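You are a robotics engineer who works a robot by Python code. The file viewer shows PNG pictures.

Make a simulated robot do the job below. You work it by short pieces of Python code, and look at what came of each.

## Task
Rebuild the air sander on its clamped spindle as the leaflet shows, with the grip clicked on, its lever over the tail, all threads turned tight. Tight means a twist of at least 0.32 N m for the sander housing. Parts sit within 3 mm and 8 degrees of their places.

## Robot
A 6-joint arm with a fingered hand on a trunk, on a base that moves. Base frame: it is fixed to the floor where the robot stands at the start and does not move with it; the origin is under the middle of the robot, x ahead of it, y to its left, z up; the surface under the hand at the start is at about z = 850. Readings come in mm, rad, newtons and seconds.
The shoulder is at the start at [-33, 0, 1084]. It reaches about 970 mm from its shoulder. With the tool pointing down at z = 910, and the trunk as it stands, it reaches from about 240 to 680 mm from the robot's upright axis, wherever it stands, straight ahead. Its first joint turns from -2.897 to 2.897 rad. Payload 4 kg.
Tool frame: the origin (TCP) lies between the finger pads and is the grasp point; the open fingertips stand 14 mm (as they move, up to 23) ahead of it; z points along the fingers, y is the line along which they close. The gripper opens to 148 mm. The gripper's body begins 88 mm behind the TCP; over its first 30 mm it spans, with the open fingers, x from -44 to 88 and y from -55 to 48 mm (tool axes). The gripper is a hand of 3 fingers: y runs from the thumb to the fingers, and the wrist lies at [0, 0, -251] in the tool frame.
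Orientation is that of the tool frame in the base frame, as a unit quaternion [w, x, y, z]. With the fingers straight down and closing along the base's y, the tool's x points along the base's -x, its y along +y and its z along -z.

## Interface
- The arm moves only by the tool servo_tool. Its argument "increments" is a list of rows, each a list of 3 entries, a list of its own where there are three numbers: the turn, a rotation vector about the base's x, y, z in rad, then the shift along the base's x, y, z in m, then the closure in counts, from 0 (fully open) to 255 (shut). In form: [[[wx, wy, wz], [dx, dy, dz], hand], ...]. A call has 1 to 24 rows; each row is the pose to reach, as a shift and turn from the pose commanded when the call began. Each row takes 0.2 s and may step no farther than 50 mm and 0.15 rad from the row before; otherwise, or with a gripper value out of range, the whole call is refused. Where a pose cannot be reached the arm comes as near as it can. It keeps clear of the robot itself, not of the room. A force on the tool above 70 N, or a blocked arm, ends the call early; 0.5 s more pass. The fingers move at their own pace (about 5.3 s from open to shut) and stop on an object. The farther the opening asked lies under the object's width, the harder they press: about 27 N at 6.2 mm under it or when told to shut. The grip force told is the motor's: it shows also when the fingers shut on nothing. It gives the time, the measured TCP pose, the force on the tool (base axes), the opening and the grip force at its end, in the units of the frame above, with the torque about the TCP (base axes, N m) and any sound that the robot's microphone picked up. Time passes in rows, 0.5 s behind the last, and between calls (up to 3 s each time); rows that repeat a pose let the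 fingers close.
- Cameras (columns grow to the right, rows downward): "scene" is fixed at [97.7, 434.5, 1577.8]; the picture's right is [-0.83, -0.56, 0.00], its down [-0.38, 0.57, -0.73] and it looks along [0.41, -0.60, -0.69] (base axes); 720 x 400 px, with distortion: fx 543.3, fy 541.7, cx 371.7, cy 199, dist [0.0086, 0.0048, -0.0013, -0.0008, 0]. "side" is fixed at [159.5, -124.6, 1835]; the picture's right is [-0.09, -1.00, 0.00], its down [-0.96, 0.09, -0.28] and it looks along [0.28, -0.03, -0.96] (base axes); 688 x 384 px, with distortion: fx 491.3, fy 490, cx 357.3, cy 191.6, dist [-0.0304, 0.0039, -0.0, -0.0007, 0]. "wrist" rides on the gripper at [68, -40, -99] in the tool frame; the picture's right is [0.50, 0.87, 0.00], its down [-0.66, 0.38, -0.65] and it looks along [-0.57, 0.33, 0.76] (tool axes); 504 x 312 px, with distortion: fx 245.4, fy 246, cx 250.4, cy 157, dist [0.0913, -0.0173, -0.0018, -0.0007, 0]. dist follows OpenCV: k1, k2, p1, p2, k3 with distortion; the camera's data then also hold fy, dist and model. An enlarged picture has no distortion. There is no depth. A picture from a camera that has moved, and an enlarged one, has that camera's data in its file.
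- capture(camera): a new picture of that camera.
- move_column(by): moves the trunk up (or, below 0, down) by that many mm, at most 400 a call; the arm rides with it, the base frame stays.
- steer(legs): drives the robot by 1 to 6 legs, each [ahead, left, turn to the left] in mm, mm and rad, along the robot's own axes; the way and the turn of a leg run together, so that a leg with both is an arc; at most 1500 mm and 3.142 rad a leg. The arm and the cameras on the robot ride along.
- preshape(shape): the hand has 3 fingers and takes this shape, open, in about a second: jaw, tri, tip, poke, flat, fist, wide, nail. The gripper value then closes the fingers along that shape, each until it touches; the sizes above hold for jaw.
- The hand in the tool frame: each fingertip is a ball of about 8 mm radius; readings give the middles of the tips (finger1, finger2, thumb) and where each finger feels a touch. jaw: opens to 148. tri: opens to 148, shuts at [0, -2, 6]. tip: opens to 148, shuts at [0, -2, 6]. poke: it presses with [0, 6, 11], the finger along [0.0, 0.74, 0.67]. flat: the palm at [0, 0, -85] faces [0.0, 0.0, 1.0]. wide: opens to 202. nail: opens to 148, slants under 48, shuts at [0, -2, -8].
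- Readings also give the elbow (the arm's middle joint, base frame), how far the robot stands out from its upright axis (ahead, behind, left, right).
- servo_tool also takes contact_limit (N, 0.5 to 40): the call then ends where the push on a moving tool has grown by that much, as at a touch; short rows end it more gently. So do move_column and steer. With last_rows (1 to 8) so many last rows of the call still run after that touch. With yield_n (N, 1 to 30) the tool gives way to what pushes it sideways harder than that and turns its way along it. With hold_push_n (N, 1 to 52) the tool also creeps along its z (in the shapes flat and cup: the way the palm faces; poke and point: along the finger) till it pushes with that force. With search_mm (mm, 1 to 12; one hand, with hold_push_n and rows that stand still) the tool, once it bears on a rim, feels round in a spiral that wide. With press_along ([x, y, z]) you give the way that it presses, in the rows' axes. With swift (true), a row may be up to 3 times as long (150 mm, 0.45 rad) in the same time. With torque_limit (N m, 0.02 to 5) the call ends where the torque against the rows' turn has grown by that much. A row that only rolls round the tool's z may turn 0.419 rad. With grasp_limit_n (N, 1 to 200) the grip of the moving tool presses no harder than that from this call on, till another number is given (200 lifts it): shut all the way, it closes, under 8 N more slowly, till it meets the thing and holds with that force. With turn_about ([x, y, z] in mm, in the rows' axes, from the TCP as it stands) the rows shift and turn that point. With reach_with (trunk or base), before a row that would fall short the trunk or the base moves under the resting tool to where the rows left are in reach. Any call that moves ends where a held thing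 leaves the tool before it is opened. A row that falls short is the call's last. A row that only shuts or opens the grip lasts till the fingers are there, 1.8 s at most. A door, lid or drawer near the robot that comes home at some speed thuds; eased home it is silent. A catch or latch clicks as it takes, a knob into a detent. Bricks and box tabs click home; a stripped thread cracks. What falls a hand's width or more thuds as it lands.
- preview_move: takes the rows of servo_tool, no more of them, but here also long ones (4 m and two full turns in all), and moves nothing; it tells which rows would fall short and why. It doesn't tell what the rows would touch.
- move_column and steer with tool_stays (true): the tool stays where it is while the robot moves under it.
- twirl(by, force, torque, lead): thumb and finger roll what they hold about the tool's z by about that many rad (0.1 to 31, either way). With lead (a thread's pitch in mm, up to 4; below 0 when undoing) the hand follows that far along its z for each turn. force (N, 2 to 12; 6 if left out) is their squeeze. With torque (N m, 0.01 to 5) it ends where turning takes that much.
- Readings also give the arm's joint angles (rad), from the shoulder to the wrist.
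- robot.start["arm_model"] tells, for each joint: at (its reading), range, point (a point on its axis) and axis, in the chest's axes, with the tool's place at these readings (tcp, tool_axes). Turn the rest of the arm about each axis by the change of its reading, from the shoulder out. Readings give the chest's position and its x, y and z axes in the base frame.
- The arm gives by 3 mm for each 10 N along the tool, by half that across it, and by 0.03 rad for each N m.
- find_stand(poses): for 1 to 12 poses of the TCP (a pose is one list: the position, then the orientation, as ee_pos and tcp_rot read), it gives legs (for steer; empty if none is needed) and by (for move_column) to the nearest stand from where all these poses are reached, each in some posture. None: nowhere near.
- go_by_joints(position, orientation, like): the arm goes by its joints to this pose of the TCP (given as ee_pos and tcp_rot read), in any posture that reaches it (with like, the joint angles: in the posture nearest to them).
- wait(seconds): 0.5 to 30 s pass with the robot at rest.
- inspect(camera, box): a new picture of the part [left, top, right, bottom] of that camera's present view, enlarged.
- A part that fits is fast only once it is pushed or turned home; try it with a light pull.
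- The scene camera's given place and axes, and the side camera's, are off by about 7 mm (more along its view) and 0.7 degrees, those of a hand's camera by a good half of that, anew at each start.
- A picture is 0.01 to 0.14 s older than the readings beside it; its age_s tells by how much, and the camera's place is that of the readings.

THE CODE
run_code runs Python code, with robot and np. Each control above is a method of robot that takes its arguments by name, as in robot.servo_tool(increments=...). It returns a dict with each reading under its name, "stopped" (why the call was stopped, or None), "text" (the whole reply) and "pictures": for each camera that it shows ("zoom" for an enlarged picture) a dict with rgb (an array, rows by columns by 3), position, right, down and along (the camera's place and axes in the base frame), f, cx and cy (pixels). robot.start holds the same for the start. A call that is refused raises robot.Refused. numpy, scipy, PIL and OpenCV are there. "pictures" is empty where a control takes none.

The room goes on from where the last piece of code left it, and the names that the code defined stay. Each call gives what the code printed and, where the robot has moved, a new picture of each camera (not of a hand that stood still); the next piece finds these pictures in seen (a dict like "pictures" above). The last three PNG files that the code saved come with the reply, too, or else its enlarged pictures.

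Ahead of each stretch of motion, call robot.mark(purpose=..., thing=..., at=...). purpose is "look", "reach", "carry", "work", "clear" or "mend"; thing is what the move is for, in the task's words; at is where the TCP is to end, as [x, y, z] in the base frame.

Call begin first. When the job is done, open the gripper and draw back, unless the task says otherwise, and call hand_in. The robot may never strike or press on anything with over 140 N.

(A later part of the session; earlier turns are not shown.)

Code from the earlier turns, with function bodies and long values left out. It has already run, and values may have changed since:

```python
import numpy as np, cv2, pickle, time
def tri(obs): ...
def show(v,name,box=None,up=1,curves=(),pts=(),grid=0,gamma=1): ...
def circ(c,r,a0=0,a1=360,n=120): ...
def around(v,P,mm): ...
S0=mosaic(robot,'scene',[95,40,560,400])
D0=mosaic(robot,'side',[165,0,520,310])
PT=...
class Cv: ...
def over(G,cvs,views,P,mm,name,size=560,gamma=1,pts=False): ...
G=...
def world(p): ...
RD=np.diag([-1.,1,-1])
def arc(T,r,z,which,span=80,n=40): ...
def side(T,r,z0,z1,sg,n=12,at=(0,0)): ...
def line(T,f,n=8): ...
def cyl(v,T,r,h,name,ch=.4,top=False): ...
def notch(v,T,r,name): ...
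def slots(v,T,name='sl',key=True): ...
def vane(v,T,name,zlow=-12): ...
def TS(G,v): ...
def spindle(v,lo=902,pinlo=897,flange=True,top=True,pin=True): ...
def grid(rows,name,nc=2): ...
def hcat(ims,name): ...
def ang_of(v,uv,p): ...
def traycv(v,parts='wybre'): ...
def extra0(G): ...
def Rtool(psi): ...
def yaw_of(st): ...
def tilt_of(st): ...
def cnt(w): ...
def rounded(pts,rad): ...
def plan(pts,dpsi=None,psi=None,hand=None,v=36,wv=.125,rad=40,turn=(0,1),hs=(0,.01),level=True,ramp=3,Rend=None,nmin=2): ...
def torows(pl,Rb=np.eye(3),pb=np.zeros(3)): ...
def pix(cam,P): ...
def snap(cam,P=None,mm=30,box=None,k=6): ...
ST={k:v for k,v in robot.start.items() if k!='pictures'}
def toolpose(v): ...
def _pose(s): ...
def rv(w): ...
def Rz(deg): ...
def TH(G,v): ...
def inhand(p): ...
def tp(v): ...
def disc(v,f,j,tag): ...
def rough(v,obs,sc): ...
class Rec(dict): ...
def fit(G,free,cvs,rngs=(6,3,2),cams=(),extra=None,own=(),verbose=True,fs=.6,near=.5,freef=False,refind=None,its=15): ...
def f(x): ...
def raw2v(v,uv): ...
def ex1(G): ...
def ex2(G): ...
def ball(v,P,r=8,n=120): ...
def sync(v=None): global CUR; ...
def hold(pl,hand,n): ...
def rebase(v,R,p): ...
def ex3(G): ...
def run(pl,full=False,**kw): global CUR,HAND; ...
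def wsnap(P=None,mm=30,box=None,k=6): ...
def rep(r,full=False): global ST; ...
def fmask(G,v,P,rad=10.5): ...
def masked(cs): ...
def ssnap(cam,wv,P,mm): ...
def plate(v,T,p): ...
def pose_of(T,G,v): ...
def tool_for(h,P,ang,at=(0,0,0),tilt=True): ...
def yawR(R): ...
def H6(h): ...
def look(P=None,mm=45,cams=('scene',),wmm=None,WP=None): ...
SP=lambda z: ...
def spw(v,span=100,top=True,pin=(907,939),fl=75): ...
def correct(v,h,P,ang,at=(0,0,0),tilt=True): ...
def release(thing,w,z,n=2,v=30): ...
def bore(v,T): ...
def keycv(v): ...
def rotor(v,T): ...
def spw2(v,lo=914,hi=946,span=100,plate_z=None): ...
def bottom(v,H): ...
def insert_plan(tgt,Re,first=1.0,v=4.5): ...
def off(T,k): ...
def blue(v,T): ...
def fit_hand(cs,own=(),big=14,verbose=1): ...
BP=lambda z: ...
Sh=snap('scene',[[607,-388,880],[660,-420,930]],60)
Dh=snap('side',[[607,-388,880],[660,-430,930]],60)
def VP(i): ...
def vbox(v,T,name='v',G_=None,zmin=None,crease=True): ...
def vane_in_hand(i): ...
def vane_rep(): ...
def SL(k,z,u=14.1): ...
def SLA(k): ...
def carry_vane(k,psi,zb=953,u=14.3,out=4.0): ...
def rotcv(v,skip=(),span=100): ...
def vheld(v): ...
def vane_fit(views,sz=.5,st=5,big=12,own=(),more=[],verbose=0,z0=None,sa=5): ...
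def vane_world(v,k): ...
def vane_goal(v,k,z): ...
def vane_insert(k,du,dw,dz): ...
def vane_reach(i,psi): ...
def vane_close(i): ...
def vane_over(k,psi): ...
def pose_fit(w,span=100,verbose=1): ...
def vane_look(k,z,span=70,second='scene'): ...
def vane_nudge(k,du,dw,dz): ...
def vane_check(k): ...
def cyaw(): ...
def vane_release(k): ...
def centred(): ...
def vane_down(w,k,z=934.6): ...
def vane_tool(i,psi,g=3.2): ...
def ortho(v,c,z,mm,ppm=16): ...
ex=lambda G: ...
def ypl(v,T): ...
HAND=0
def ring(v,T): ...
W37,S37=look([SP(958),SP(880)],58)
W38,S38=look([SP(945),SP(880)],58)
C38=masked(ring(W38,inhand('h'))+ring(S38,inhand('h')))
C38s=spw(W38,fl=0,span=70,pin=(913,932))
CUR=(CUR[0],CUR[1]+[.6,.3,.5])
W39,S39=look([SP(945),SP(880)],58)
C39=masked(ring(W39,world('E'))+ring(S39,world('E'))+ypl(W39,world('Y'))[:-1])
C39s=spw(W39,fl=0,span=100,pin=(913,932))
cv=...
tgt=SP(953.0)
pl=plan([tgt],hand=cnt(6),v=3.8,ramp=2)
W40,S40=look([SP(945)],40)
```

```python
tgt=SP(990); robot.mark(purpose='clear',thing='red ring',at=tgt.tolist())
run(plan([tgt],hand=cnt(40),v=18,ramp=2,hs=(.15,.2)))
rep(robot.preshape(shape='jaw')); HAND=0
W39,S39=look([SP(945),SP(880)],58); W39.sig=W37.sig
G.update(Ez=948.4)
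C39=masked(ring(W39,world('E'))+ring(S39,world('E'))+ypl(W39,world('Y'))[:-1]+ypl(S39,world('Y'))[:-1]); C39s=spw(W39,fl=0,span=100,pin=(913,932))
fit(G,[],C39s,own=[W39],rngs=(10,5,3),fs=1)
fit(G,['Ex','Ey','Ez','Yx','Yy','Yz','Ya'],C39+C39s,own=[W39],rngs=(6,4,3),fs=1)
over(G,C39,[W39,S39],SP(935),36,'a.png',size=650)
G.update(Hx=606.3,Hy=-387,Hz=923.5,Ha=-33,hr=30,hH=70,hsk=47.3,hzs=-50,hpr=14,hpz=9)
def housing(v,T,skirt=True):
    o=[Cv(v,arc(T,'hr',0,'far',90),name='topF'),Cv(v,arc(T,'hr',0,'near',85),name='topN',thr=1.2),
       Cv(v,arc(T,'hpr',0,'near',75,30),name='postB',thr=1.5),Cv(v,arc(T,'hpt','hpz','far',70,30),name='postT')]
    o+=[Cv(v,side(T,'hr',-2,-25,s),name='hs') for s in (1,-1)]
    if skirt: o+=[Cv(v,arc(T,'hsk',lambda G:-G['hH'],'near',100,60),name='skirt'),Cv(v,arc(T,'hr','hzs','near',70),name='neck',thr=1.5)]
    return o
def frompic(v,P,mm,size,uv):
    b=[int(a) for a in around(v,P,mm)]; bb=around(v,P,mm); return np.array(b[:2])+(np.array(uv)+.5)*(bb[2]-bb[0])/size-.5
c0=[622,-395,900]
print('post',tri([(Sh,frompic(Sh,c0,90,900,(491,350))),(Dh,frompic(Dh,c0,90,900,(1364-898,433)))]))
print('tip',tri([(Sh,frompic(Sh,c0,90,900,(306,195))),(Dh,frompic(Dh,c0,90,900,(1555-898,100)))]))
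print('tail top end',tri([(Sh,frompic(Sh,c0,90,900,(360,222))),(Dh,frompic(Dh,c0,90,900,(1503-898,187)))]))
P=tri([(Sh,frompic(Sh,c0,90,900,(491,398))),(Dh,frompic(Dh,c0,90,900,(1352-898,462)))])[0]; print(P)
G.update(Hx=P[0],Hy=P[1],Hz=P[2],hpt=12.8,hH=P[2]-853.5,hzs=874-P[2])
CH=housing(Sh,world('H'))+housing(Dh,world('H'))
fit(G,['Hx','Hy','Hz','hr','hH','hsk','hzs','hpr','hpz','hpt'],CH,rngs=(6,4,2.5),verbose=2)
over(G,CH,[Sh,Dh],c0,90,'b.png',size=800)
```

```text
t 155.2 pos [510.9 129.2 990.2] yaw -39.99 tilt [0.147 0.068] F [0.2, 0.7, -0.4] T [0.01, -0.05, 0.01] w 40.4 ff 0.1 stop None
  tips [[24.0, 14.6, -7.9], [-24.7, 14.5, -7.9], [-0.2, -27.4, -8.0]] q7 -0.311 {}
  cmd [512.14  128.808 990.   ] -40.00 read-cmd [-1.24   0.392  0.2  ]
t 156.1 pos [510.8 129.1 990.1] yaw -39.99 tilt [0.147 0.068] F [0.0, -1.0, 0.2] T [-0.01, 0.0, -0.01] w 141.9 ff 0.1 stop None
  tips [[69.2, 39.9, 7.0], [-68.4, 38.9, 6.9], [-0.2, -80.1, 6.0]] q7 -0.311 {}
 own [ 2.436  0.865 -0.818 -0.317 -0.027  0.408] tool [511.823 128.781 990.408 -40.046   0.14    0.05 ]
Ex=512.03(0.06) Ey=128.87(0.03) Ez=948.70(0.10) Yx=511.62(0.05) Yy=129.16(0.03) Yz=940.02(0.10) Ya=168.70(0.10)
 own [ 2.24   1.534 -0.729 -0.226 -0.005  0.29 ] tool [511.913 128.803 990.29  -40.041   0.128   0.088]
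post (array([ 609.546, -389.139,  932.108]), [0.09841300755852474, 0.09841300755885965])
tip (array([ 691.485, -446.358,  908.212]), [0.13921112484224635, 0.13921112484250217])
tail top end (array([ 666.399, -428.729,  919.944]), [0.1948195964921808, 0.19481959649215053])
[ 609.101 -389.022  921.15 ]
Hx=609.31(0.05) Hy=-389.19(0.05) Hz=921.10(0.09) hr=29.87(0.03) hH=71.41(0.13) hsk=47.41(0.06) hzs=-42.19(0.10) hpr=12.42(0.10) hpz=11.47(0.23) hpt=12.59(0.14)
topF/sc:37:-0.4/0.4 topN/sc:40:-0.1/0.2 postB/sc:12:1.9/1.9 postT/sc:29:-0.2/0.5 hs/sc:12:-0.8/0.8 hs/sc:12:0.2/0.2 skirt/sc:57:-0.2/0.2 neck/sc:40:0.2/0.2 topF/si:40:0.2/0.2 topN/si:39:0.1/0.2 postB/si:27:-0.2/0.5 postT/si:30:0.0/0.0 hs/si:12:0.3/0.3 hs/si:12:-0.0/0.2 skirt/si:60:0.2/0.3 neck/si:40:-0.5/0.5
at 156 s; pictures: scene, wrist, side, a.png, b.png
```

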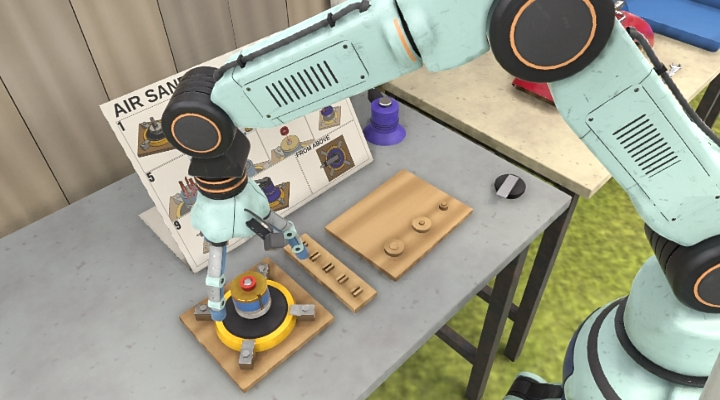

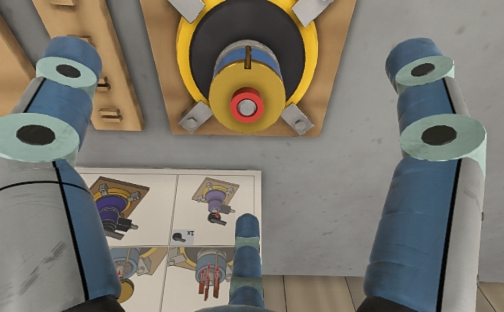

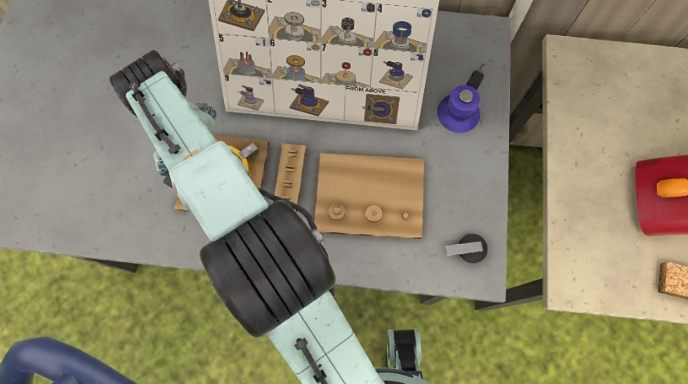

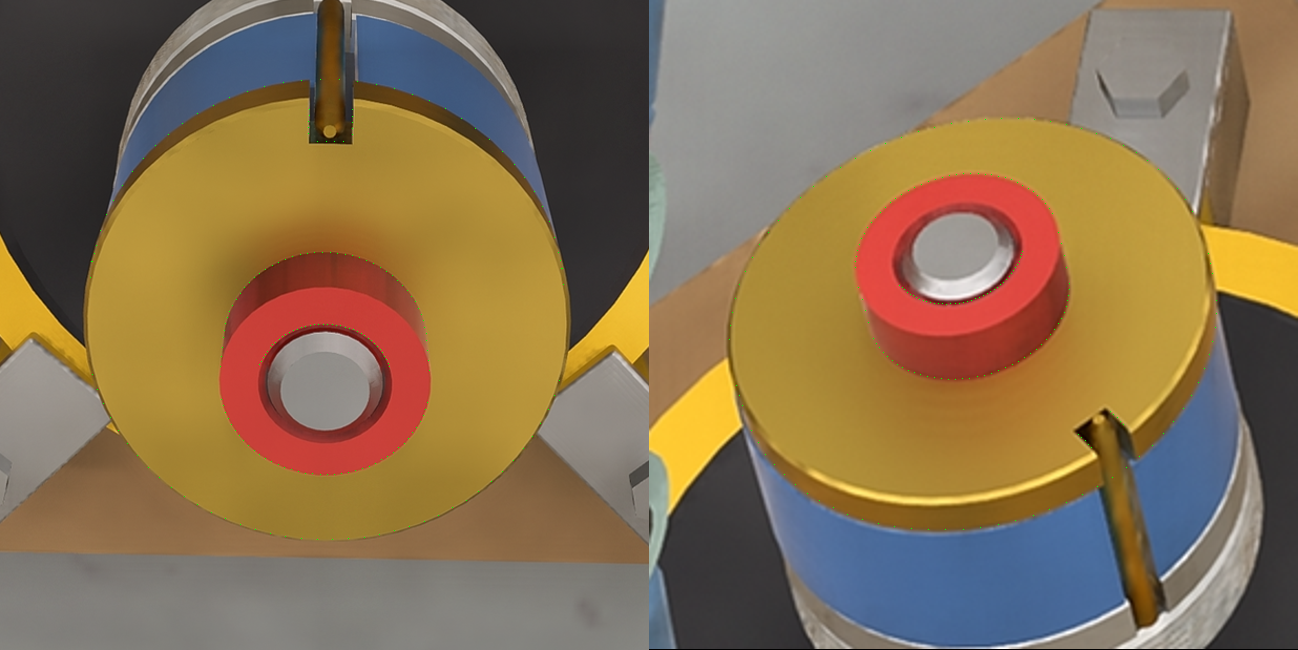

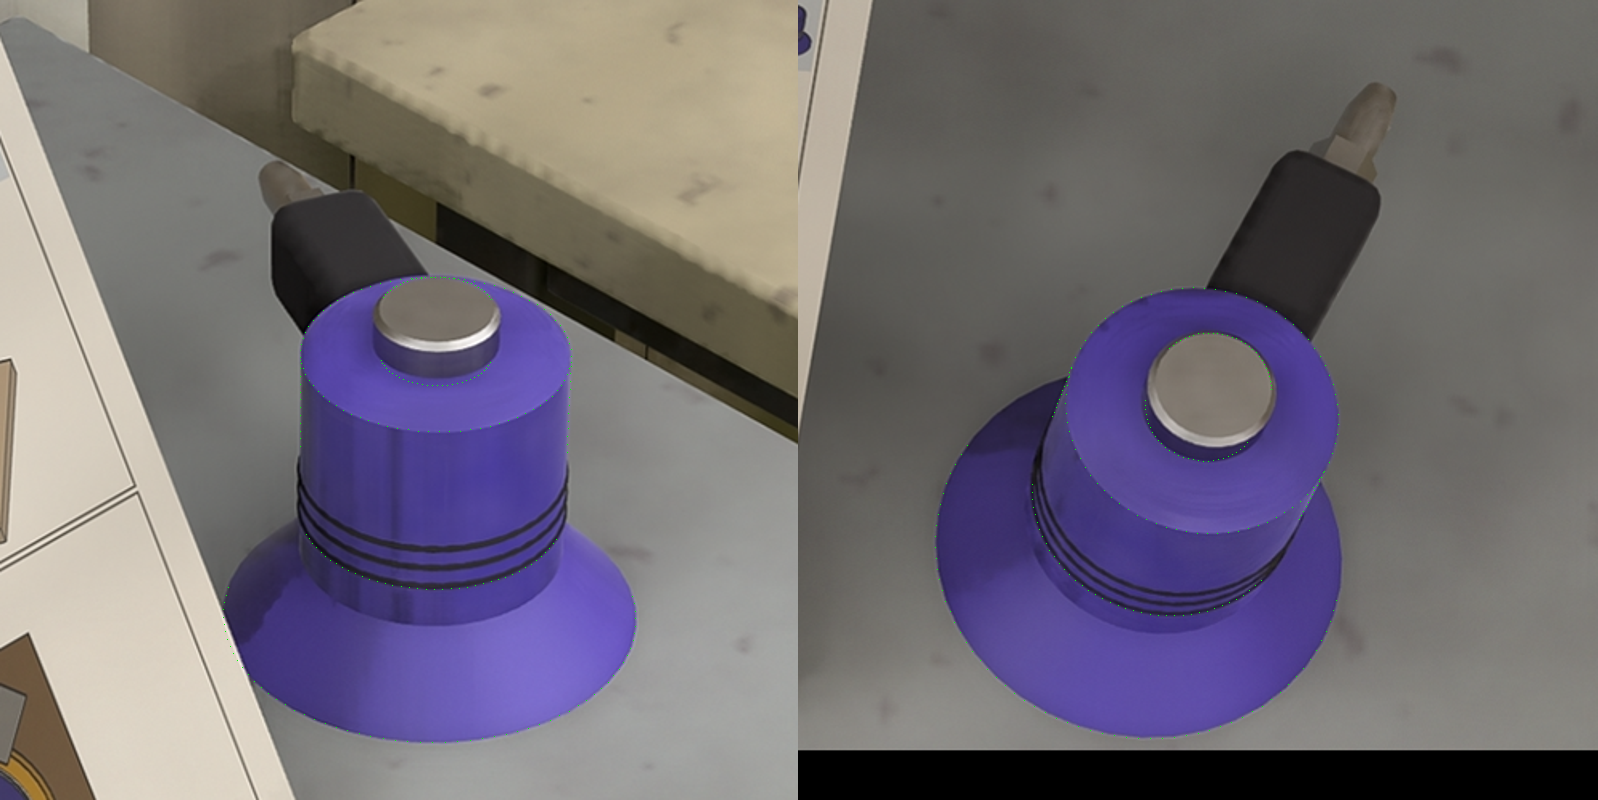

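```python
s_=lambda x,y:(S0,np.array([x,y])/.5); d_=lambda x,y:(D0,np.array([x,y])/.6)
LL=tri(PT['ll'])[0]; LR=tri(PT['lr'])[0]; Q,e=tri([s_(151,396),d_(196,122)]); print(LL,LR,Q,e)
ex_=(LR-LL)/np.linalg.norm(LR-LL); ey_=(Q-LL)-ex_*((Q-LL)@ex_); ey_/=np.linalg.norm(ey_); en_=np.cross(ex_,ey_)
t,d=S0.ray(np.array([17,198])/.5); TL=t+d*((LL-t)@en_)/(d@en_); LW=np.linalg.norm(LR-LL); LH=(TL-LL)@ey_; print(TL,LW,LH,ey_)
def dleaf(P):
    q=P-LL; a=np.clip(q@ex_,0,LW); b=np.clip(q@ey_,0,LH); return np.linalg.norm(q-a[:,None]*ex_-b[:,None]*ey_,axis=1)
def hand_sph(w):
    o=[([0,0,110],58),([0,0,170],45),([0,0,250],60),([-72,-42,105],26)]
    for a in (30,150,270): o+=[(Rz(a)@[w/2+8,0,-6],10),(Rz(a)@[max(w/2+8,55),0,13],11),(Rz(a)@[66,0,46],12)]
    return o
def house_sph(ta,top):
    o=[(Rz(a)@[42,0,top-66],7) for a in range(0,360,20)]
    return o+[(Rz(ta)@[r,0,top-13],17 if r<70 else 8) for r in (40,60,80,95)]
def clearance(pl,sph):
    R0,p0=CUR; C=np.array([a for a,b in sph],float); r=np.array([b for a,b in sph]); return np.array([(dleaf(C@(R@R0@RD).T+p0+p)-r).min() for R,p,h in pl]).round()
G['Ha']=-34.8
tgt=np.array([G['Hx'],G['Hy']+.4,G['Hz']-11])
pl=plan([[500,-150,995],[535,-360,990],[tgt[0],tgt[1],985],tgt],dpsi=-4.8-cyaw(),hand=cnt(76),v=36,rad=60,turn=(0,.8),ramp=3.5)
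print(len(pl),clearance(pl,hand_sph(100))); print(robot.preview_move(increments=torows(pl))['text'])
up=plan([[tgt[0],tgt[1],1030]],dpsi=-4.8-cyaw(),v=200,wv=1,ramp=1); print(robot.preview_move(increments=torows(up))['text'])
```

```text
[659.315 120.175 854.639] [ 575.053 -292.541  853.821] [ 747.318   92.054 1013.322] [0.02303585262157808, 0.023035852621640294]
[ 806.558   90.123 1114.298] 421.23145024614234 300.00988906868116 [ 0.49  -0.102  0.865]
21 [130. 128. 125. 121. 117. 113. 109. 105. 100.  93.  84.  74.  63.  53.  43.  38.  35.  38.  42.  38.  37.]
every row is in reach
fingertips at the last pose, as now bent (base frame): [[543.0, -343.0, 903.0], [683.0, -355.0, 904.0], [603.0, -470.0, 904.0]]
every row is in reach
fingertips at the last pose, as now bent (base frame): [[543.0, -343.0, 1023.0], [683.0, -355.0, 1024.0], [603.0, -470.0, 1024.0]]
at 156 s; pictures: scene, wrist, side
```

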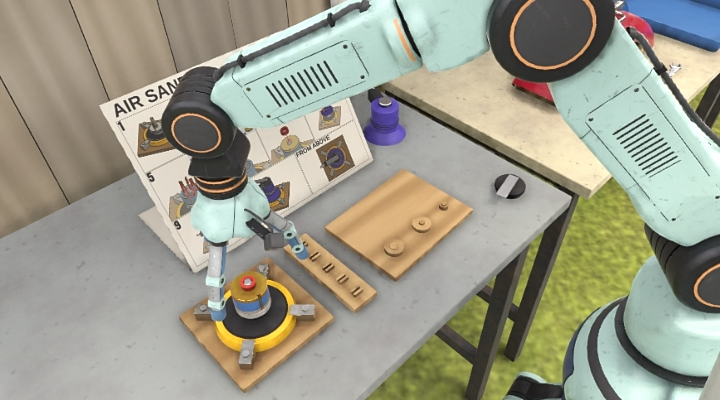

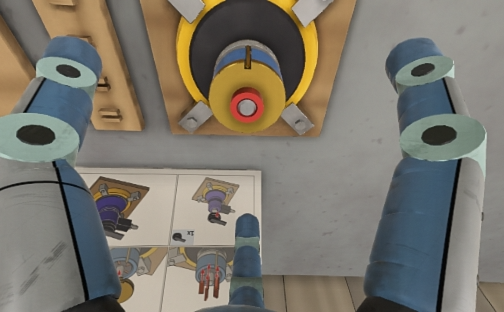

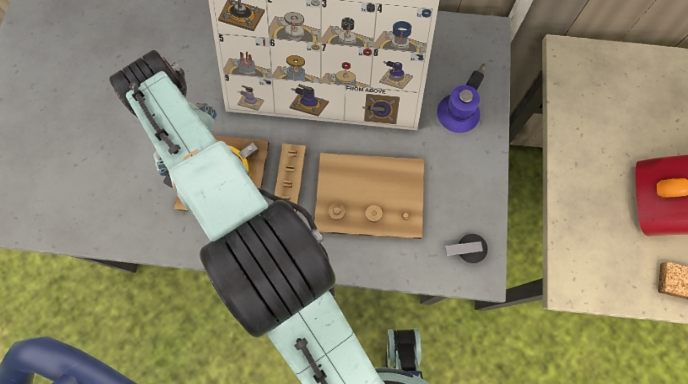

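```python
pl=plan([[510,-150,995],[540,-355,990],[tgt[0],tgt[1],985],tgt],dpsi=-9-cyaw(),hand=cnt(74),v=36,rad=60,turn=(0,.8),ramp=4)
robot.mark(purpose='reach',thing='sander housing',at=tgt.tolist())
run(pl)
HP=np.array([G['Hx'],G['Hy'],G['Hz']])
W41,S41=look([HP+[0,0,10],HP-[0,0,70]],55)
def housing(v,T):
    o=[Cv(v,arc(T,'hr',0,'far',90),name='topF'),Cv(v,arc(T,'hr',0,'near',85),name='topN',thr=1.2),Cv(v,arc(T,'hpt','hpz','far',70,30),name='postT'),
       Cv(v,arc(T,'hsk',lambda G:-G['hH'],'near',100,60),name='skirt')]
    return o+[Cv(v,side(T,'hr',-2,-25,s),name='hs') for s in (1,-1)]
C41=masked(housing(W41,world('H'))); W41.sig=np.array([.002]*3+[2,2,1])
fit(G,[],C41,own=[W41],rngs=(20,10,5,3),fs=1,verbose=2)
over(G,C41,[W41,S41],HP-[0,0,25],65,'a.png',size=700)
```

```text
t 160.7 pos [ 610.  -388.7  909.6] yaw -9.06 tilt [ 0.096 -0.237] F [0.2, -0.4, 0.3] T [0.0, 0.01, 0.0] w 74.0 ff 0.1 stop None
  tips [[37.8, 22.6, 5.3], [-38.6, 22.9, 4.8], [0.0, -44.2, 5.8]] q7 -1.822 {}
  cmd [ 609.312 -388.792  910.1  ] -9.00 read-cmd [ 0.688  0.092 -0.5  ]
 own [ 0.729 -2.665  0.     0.088 -1.069  0.029] tool [ 609.4   -389.861  910.129   -9.       0.042   -0.153]
topF/wr:40:0.2/0.2 topN/wr:39:0.0/0.3 postT/wr:26:-0.3/0.3 skirt/wr:46:-0.2/0.5 hs/wr:12:0.3/0.4 hs/wr:12:0.2/0.3
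at 161 s; pictures: scene, wrist, side, a.png
```

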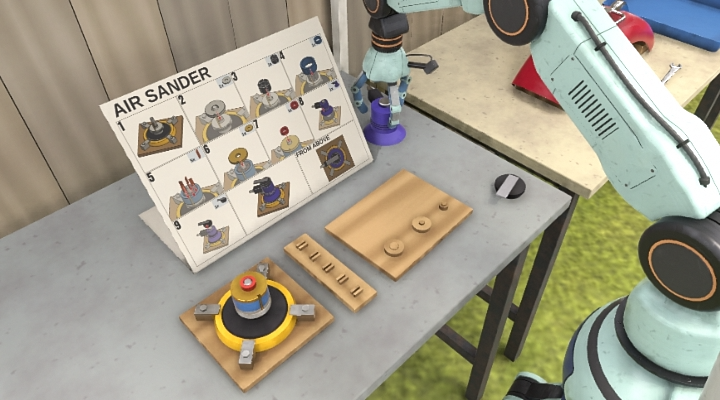

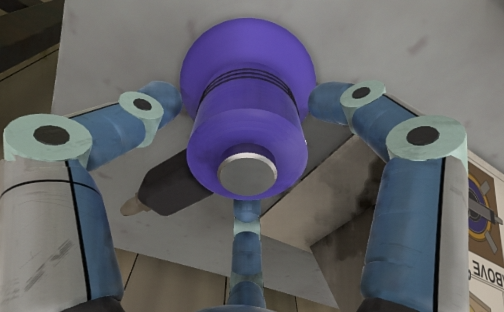

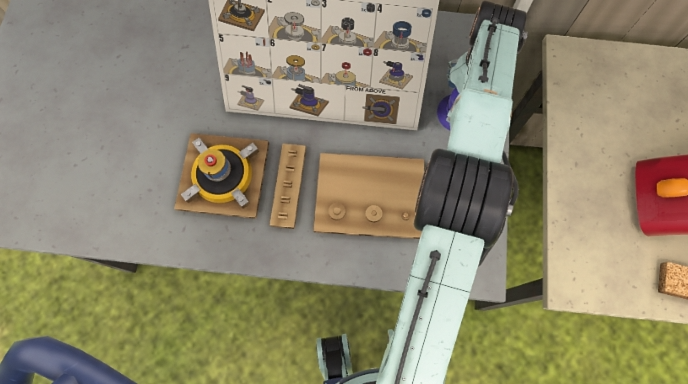

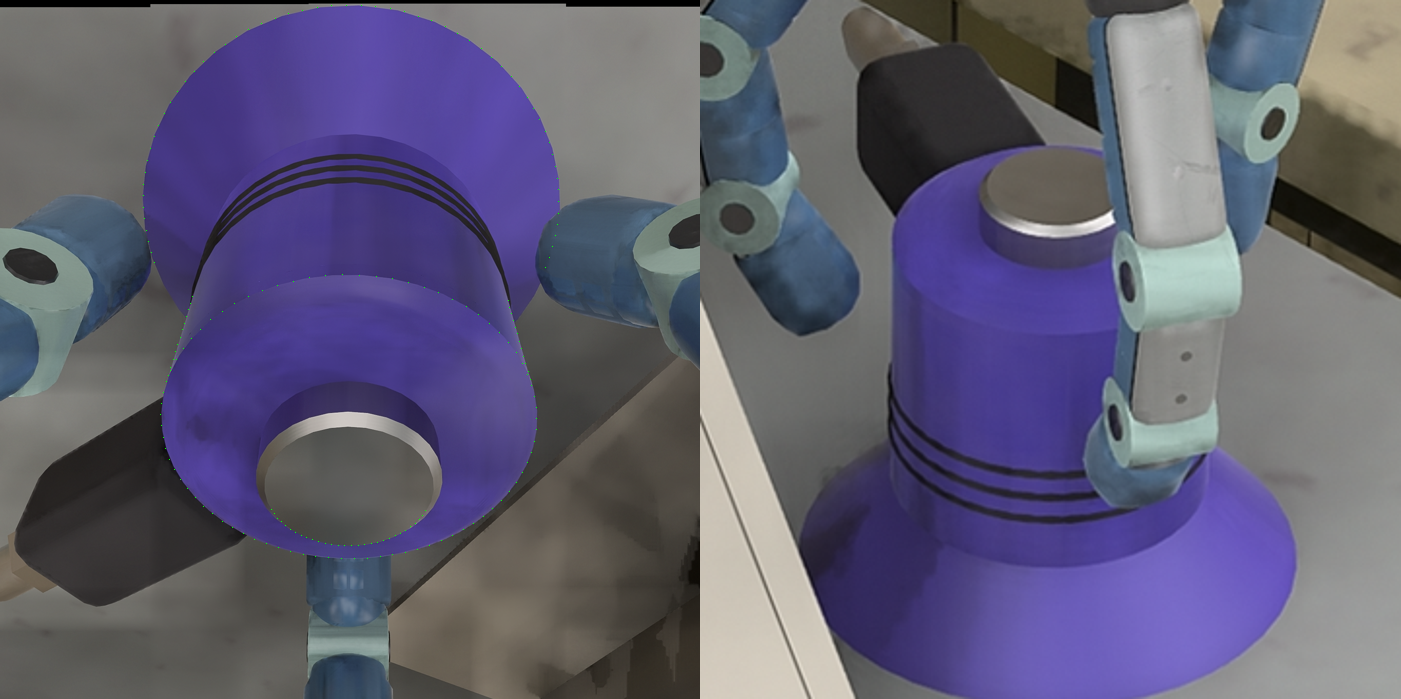

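```python
robot.mark(purpose='reach',thing='sander housing',at=CUR[1].tolist())
run(hold([],255,2),grasp_limit_n=26)
W42,S42=look([HP+[0,0,10],HP-[0,0,70]],55)
G.update(hx=0,hy=0,hz=11.5,ha=-34.8+9,htx=0,hty=0)
C42=masked(housing(W42,inhand('h'))); fit_hand(C42,verbose=2,big=16)
over(G,C42,[W42,S42],HP-[0,0,25],65,'a.png',size=600)
Re,tgt=tool_for('h',SP(956+G['hH']),78.5,tilt=False); print(tgt,yawR(Re))
p0=CUR[1]
pl=plan([[p0[0],p0[1],965],[500,-365,1000],[465,-130,1035],[tgt[0],tgt[1],1040],tgt],dpsi=yawR(Re)-cyaw(),Rend=Re,v=37,rad=60,turn=(.3,.95),ramp=4)
print(len(pl),clearance(pl,hand_sph(60)+house_sph(-26,11)))
print(robot.preview_move(increments=torows(pl[:24]))['text'])
```

```text
t 162.4 pos [ 610.  -388.8  909.6] yaw -9.06 tilt [ 0.096 -0.237] F [-0.4, 0.1, -0.7] T [0.06, -0.02, 0.0] w 54.6 ff 26.6 stop None
  tips [[29.8, 18.3, 5.1], [-30.2, 18.2, 5.3], [-0.6, -33.4, 5.1]] q7 -1.822 {'mean force': [-0.15, -0.12, 0.09], 'touch': [[26.9, 16.3, 4.5], [-25.7, 15.7, 4.8], [0.1, -27.8, 4.7]]}
  cmd [ 609.312 -388.792  910.1  ] -9.00 read-cmd [ 0.688 -0.008 -0.5  ]
hx=0.15(0.02) hy=1.55(0.02) hz=11.28(0.03) ha=-25.80(2.00) htx=-0.41(0.02) hty=0.45(0.02)
topF/wr:40:0.3/0.3 topN/wr:39:0.0/0.3 postT/wr:28:-0.3/0.3 skirt/wr:52:-0.3/0.6 hs/wr:3:-1.1/1.1 hs/wr:3:0.5/0.5
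[ 513.679  129.043 1016.127] 104.29999997428777
26 [ 38.  41.  41.  39.  52.  67.  76.  80.  72.  79.  89. 100. 111. 122. 131. 140. 143. 143. 144. 145. 145. 146. 146. 144. 138. 135.]
every row is in reach
fingertips at the last pose, as now bent (base frame): [[503.0, 90.0, 1029.0], [488.0, 148.0, 1029.0], [545.0, 132.0, 1029.0]]
at 162 s; pictures: scene, wrist, side, a.png
```

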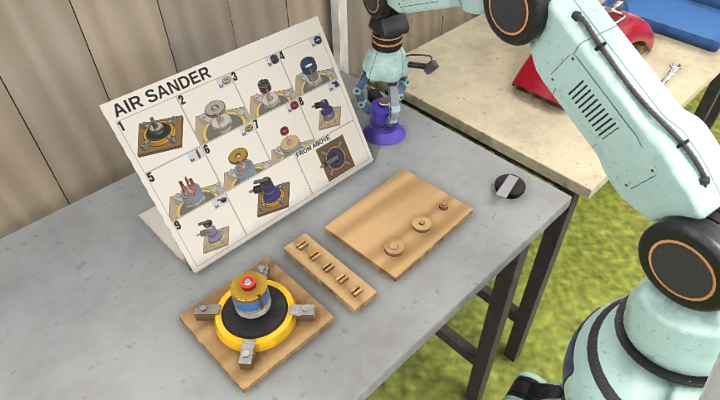

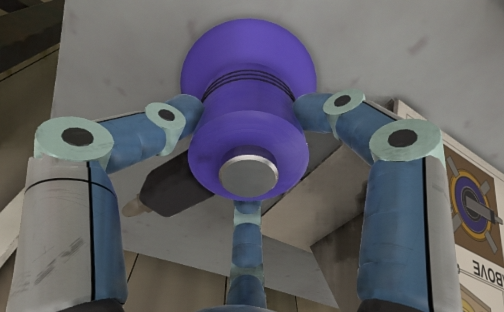

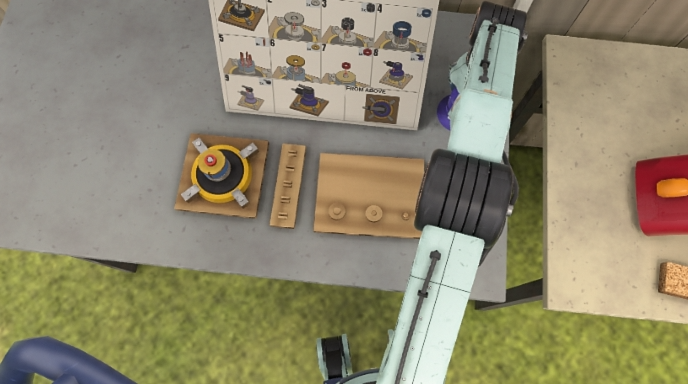

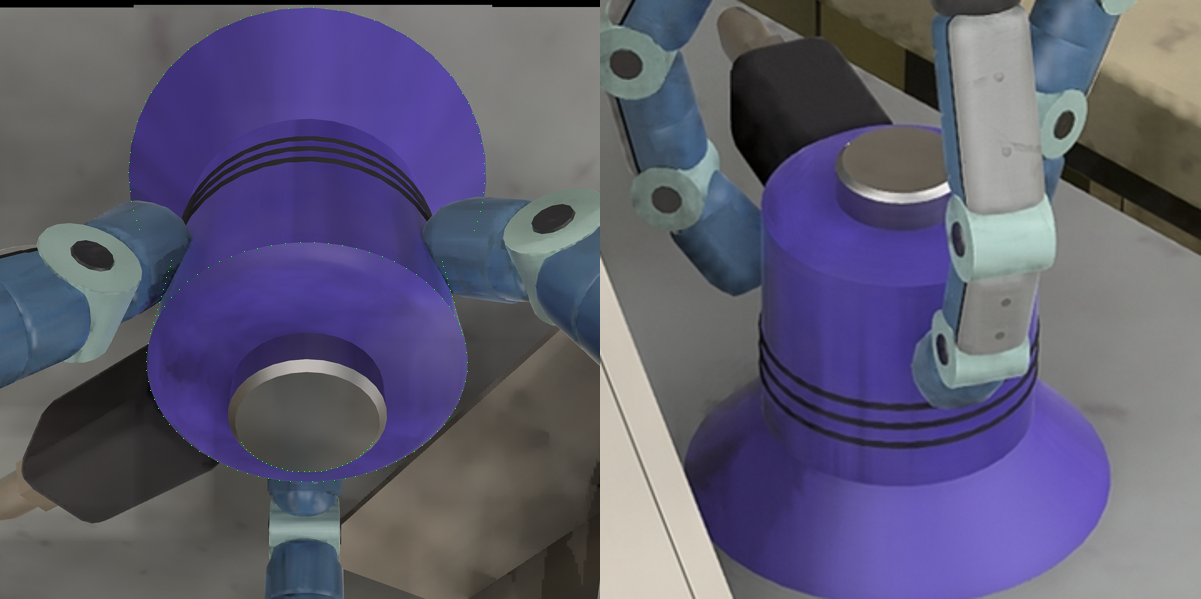

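```python
pl=plan([[p0[0],p0[1],965],[510,-355,1005],[490,-130,1038],[tgt[0],tgt[1],1040],tgt],dpsi=yawR(Re)-cyaw(),Rend=Re,v=39,wv=.145,rad=60,turn=(.24,.95),ramp=4)
cl=clearance(pl,hand_sph(60)+house_sph(-26,11)); print(len(pl),cl)
assert cl.min()>30
robot.mark(purpose='carry',thing='sander housing',at=tgt.tolist())
run(pl)
def clampcv(v):
    o=[]
    for k in range(4):
        A=Rz(45+90*k)
        o+=[Cv(v,line(TS,lambda G,s=s,A=A:(A@[G['c0']+3,s*G['cw'],G['cz']],A@[G['c1']-3,s*G['cw'],G['cz']]),12),name='cl') for s in (1,-1)]
    return o
W43=wsnap(box=[100,0,420,240]); S43=ssnap('scene',W43,[SP(1020),SP(900)],70); D43=ssnap('side',W43,[SP(1020),SP(900)],70)
C43=masked(housing(W43,inhand('h'))); fit_hand(C43,verbose=2,big=16)
cs=masked(housing(S43,inhand('h'))+housing(D43,inhand('h')))+spw(W43,top=False,pin=None,fl=0,span=178)
hcat([show(W43,None,up=.4,curves=[c.fn(G,W43) for c in C43+cs if c.v is W43]),over(G,cs,[S43,D43],SP(975),85,None,size=600)],'a.png')
```

```text
23 [ 38.  41.  40.  36.  46.  59.  67.  55.  62.  73.  86.  99. 112. 124. 129. 132. 136. 138. 142. 144. 144. 138. 135.]
t 167.4 pos [ 514.2  129.3 1015.8] yaw 104.22 tilt [-0.09  0.07] F [0.4, -0.1, -1.8] T [-0.04, 0.02, 0.01] w 54.4 ff 25.6 stop None
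  tips [[29.8, 18.3, 5.1], [-30.2, 18.2, 5.3], [-0.6, -33.4, 5.1]] q7 -2.826 {'touch': [[26.7, 15.0, 5.1], [-25.3, 16.0, 4.7], [-0.1, -27.3, 5.0]]}
  cmd [ 513.679  129.043 1016.127] 104.30 read-cmd [ 0.521  0.257 -0.327]
hx=-0.08(0.02) hy=1.37(0.02) hz=11.28(0.03) ha=-25.80(2.00) htx=-0.19(0.02) hty=0.40(0.02)
topF/wr:40:0.2/0.3 topN/wr:40:-0.0/0.3 postT/wr:30:-0.2/0.2 skirt/wr:53:-0.2/0.5 hs/wr:3:-0.6/0.6 hs/wr:3:0.9/0.9
at 167 s; pictures: scene, wrist, side, a.png
```

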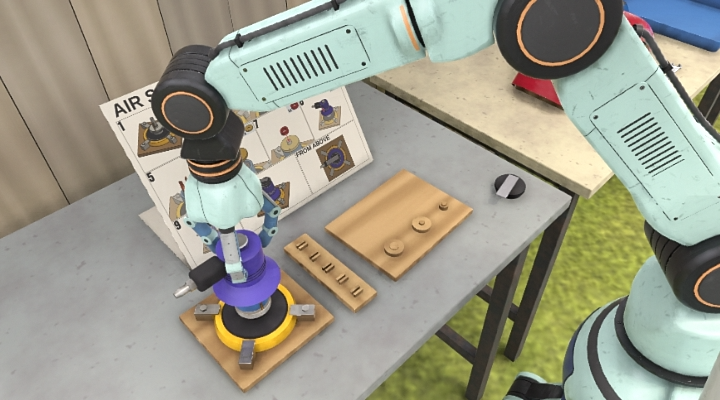

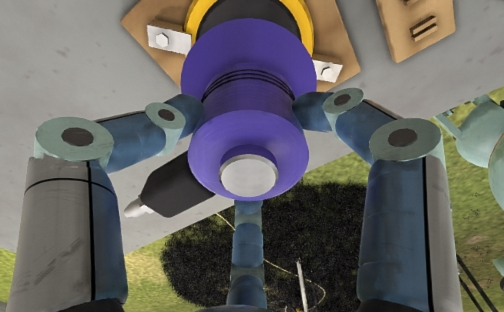

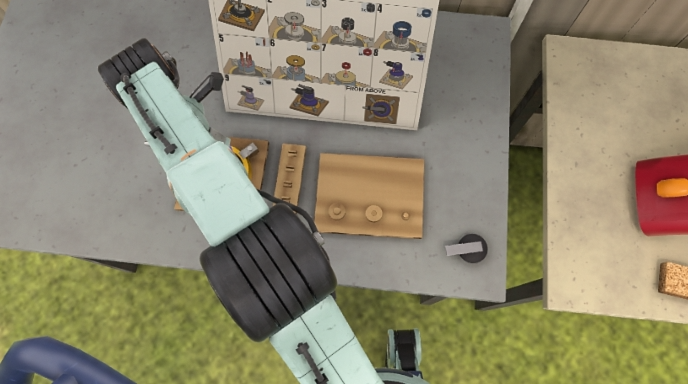

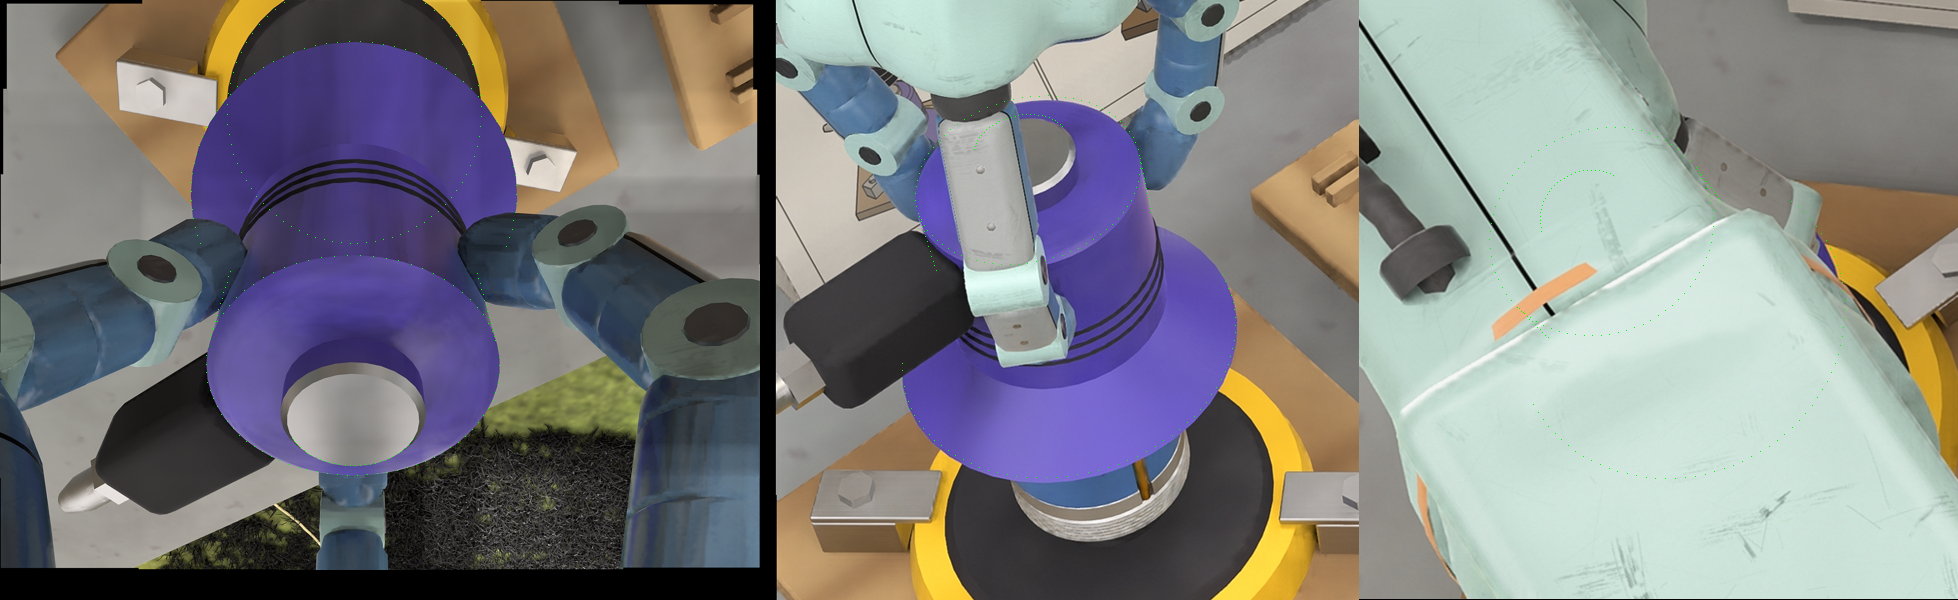

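```python
def hmask(G,v,P):
    R,t=HT(G,v); c=v.pose()[1]; ok=fmask(G,v,P)
    Pl=(P-t)@R; cl=(c-t)@R
    for z,r in [(-G['hH'],49)]+[(z,32) for z in range(-50,1,10)]:
        Q=Pl+(cl-Pl)*((z-Pl[:,2])/(cl[2]-Pl[:,2]))[:,None]; ok&=np.hypot(Q[:,0],Q[:,1])>r
    return ok
HT=inhand('h')
def house_fit(w,s,big=12):
    w.sig=np.array([.002]*3+[1.5,1.5,1.5])
    cw=masked(housing(w,inhand('h'))); cs=masked([c for c in housing(s,inhand('h')) if c.name in('skirt','topF','hs','topN')])
    cb=[Cv(w,arc(TS,'rb','zb','near',120,120),name='blk',thr=12,mask=hmask)]
    fit_hand(cw,verbose=0,big=16); fit(G,[],cs+cb,own=[w],rngs=(big,6,3),fs=1,verbose=0)
    fit(G,['hx','hy','hz','htx','hty'],cw+cs+cb,own=[w],rngs=(3,),fs=1,verbose=2)
    print('  housing',pose_of(inhand('h'),G,w)-np.r_[SP(0),0,0,0],'neck',bottom(w,52)-SP(0))
    return cw+cs+cb
cs=house_fit(W43,S43)
over(G,cs,[W43,S43],SP(970),75,'a.png',size=600)
```

```text
hx=-0.07(0.02) hy=1.37(0.02) hz=11.27(0.03) htx=-0.17(0.02) hty=0.39(0.02)
 own [-2.926  0.533 -0.037 -0.646  0.856 -0.568] tool [ 513.033  129.899 1015.558  104.298   -0.168    0.031]
topF/wr:40:0.2/0.3 topN/wr:40:-0.0/0.3 postT/wr:30:-0.2/0.2 skirt/wr:53:-0.3/0.5 hs/wr:3:-0.6/0.6 hs/wr:3:0.9/0.9 topF/sc:34:-0.2/0.2 topN/sc:37:0.2/0.5 skirt/sc:59:-0.5/0.5 hs/sc:12:0.4/0.6 hs/sc:6:0.3/0.8 blk/wr:42:0.2/0.3
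  housing [  -0.412    0.712 1026.835   78.497   -0.504   -0.232] neck [ -0.202   0.255 974.837]
at 167 s; pictures: a.png
```

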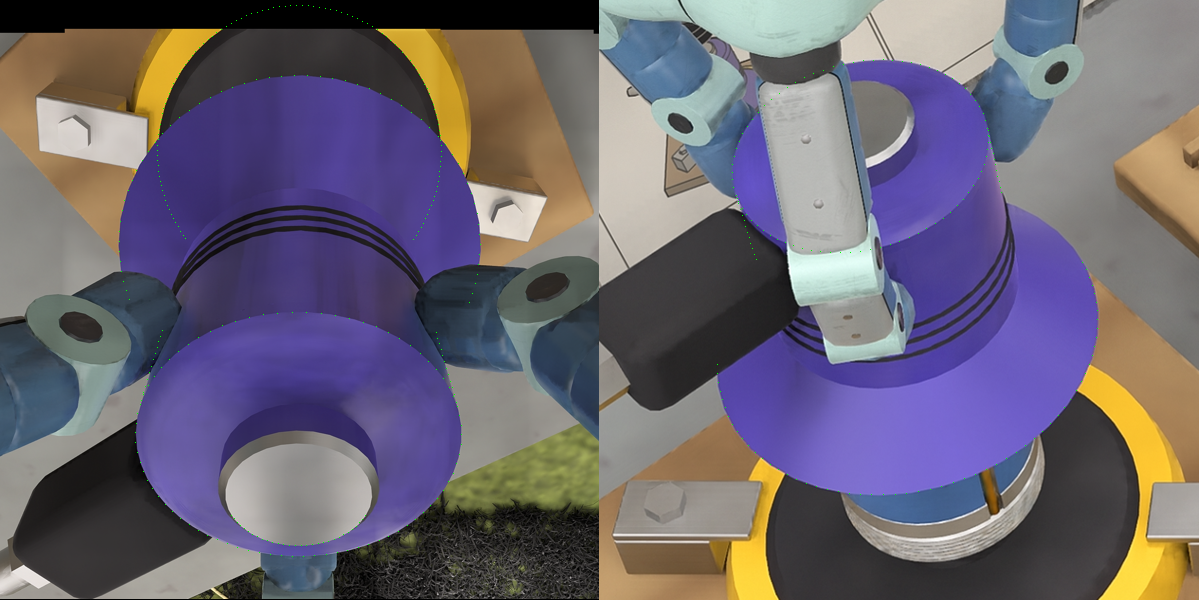

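```python
W43.own[3:5]*=.5
Re,tgt=correct(W43,'h',SP(951)+[-.15,.1,0],78.5); print(tgt,CUR[1])
robot.mark(purpose='carry',thing='sander housing',at=(tgt+[0,0,5]).tolist())
r=run(insert_plan(tgt,Re,first=3,v=4.8),contact_limit=5)
if r['stopped']: CUR=(Re,np.r_[tgt[:2],r['ee_pos'][2]])
def house_look(name='a.png',size=600):
    w=wsnap(box=[100,0,420,240]); s=ssnap('scene',w,[SP(960),SP(890)],100)
    cs=house_fit(w,s); over(G,cs,[w,s],SP(925),85,name,size=size); return w,s
W44,S44=house_look()
```

```text
[513.573 128.958 940.29 ] [ 513.679  129.043 1016.127]
t 171.3 pos [513.6 128.6 950.4] yaw 104.13 tilt [0.231 0.11 ] F [0.8, -1.1, -0.2] T [-0.02, -0.02, 0.0] w 54.4 ff 25.9 stop stopped in row 17: the force on the tool changed by as much as was asked; the commanded pose now lies on the row's line, as far along as the tool got
  tips [[29.8, 18.3, 5.1], [-30.2, 18.2, 5.3], [-0.6, -33.4, 5.1]] q7 -2.829 {'touch': [[25.6, 14.4, 5.4], [-25.5, 15.0, 5.1], [-0.3, -28.9, 5.4]], 'stopped in row 17': "the force on the tool changed by as much as was asked; the commanded pose now lies on the row's line, as far along as the tool got"}
  (CUR from reading)
  cmd [513.6 128.6 950.4] 104.13 read-cmd [0. 0. 0.]
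hx=0.03(0.02) hy=1.41(0.02) hz=11.34(0.03) htx=-0.22(0.02) hty=0.39(0.02)
 own [-3.164  1.133 -0.002 -0.045  0.136 -1.14 ] tool [513.528 129.094 949.26  104.301   0.322   0.297]
topF/wr:39:0.5/0.5 topN/wr:40:-0.1/0.3 postT/wr:30:-0.4/0.4 skirt/wr:53:-0.5/0.6 hs/wr:3:-0.7/0.7 hs/wr:3:0.8/0.8 topF/sc:37:-0.2/0.3 topN/sc:37:0.0/0.3 skirt/sc:57:-0.4/0.4 hs/sc:12:0.3/0.3 hs/sc:7:1.0/1.0 blk/wr:67:0.1/0.4
  housing [  0.077  -0.092 960.606  78.502  -0.004  -0.016] neck [  0.091  -0.095 908.606]
at 171 s; pictures: scene, wrist, side, a.png
```

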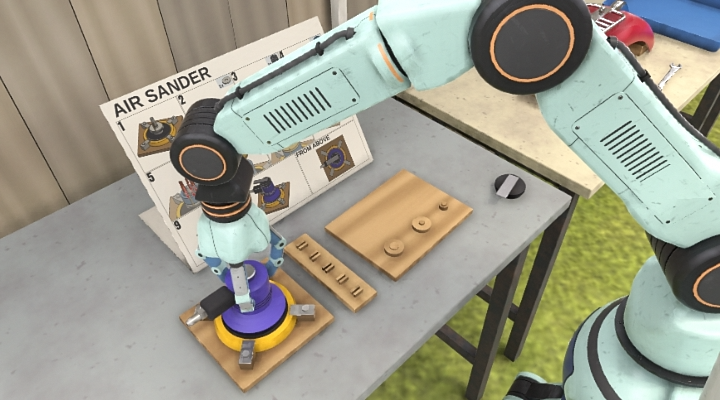

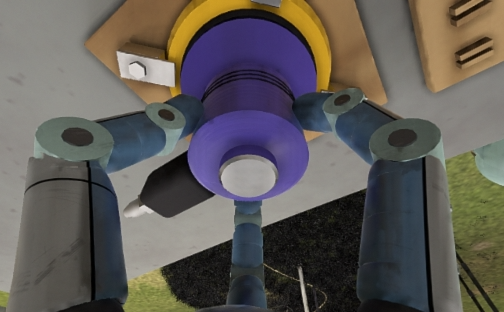

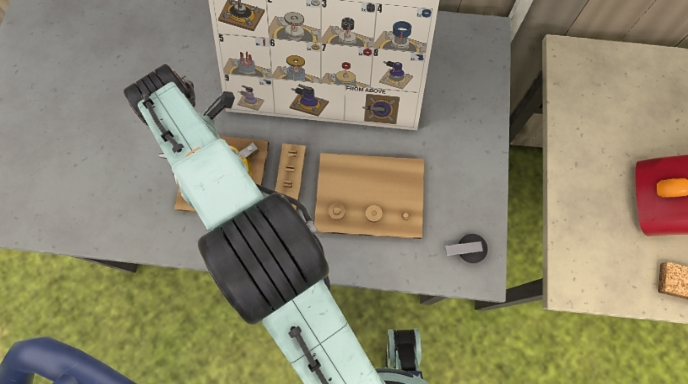

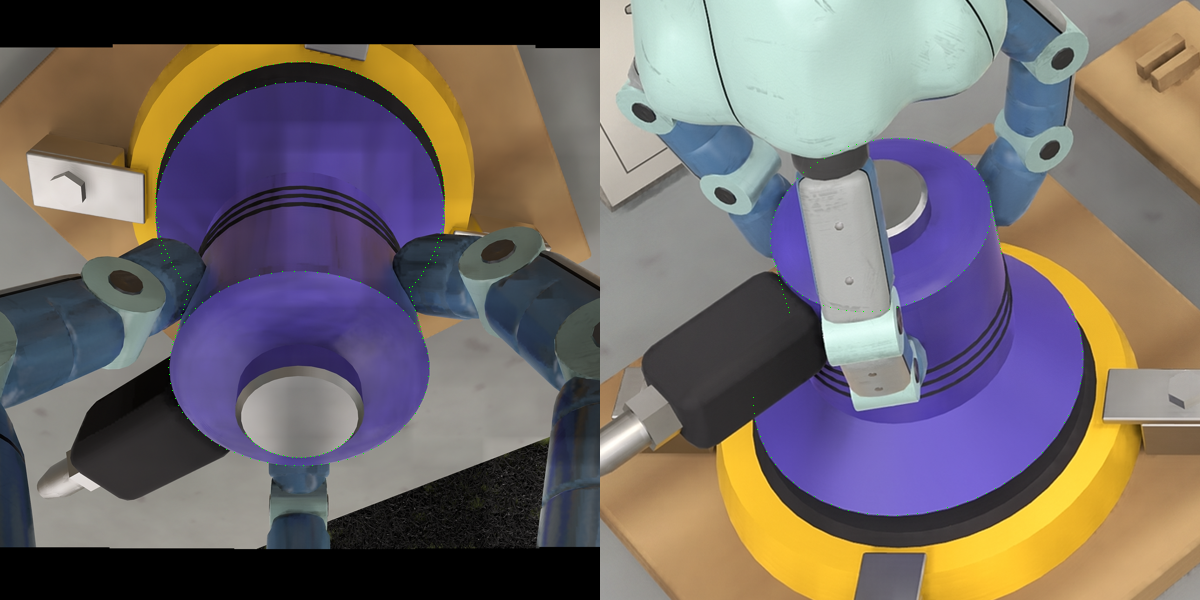

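```python
sync(W44)
def screw(total,step,tl,push=5,**kw):
    global CUR
    R0,p0=CUR; y0=yaw_of(ST); c=np.r_[SP(0)[:2]-p0[:2],0]; n=int(np.ceil(abs(total)/step-1e-9))
    rows=[[[0,0,-total*(i+1)/n],[0,0,0],255] for i in range(n)]
    robot.mark(purpose='work',thing='sander housing',at=(p0+c-rv([0,0,-total])@c).tolist())
    if push: kw['hold_push_n']=push
    if np.linalg.norm(c)>.3: kw['turn_about']=c.tolist()
    else: c*=0
    r=rep(robot.servo_tool(increments=rows,torque_limit=tl,**kw))
    a=-total if not r['stopped'] else -np.radians((y0-yaw_of(r)+5)%360-5)
    D=rv([0,0,a]); p=p0+c-D@c; p[2]=r['ee_pos'][2]; CUR=(D@R0,p); print('  cmd',p,cyaw()); return r
r=screw(2.94,.147,.25)
W45,S45=house_look()
```

```text
CUR [513.528 129.094 949.26  104.301   0.322   0.297]
t 175.7 pos [511.7 128.7 948.9] yaw -64.17 tilt [-0.341 -0.328] F [0.3, 1.0, 2.2] T [0.04, 0.05, 0.04] w 54.5 ff 26.0 stop None
  tips [[29.8, 18.3, 5.1], [-30.2, 18.2, 5.3], [-0.6, -33.4, 5.1]] q7 0.122 {'touch': [[25.9, 16.1, 5.1], [-26.9, 16.6, 4.6], [0.0, -27.4, 4.8]]}
  cmd [510.836 128.25  948.9  ] -64.1484681042985
hx=0.18(0.02) hy=1.27(0.02) hz=11.49(0.03) htx=-0.11(0.02) hty=0.46(0.02)
 own [-1.958  1.094 -0.008 -0.053  0.226  0.004] tool [510.783 128.475 948.904 -64.148  -0.369  -0.293]
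topF/wr:40:0.4/0.4 topN/wr:39:-0.1/0.3 postT/wr:29:-0.4/0.4 skirt/wr:52:-0.3/0.6 hs/wr:3:-0.5/0.5 hs/wr:4:0.4/0.4 topF/sc:32:-0.1/0.1 topN/sc:40:-0.0/0.1 skirt/sc:60:-0.3/0.3 hs/sc:8:0.1/0.1 hs/sc:9:-0.4/0.4 blk/wr:66:0.1/0.3
  housing [ -0.191   0.133 960.399 -89.948  -0.001   0.006] neck [ -0.197   0.132 908.399]
at 176 s; pictures: scene, wrist, side, a.png
```

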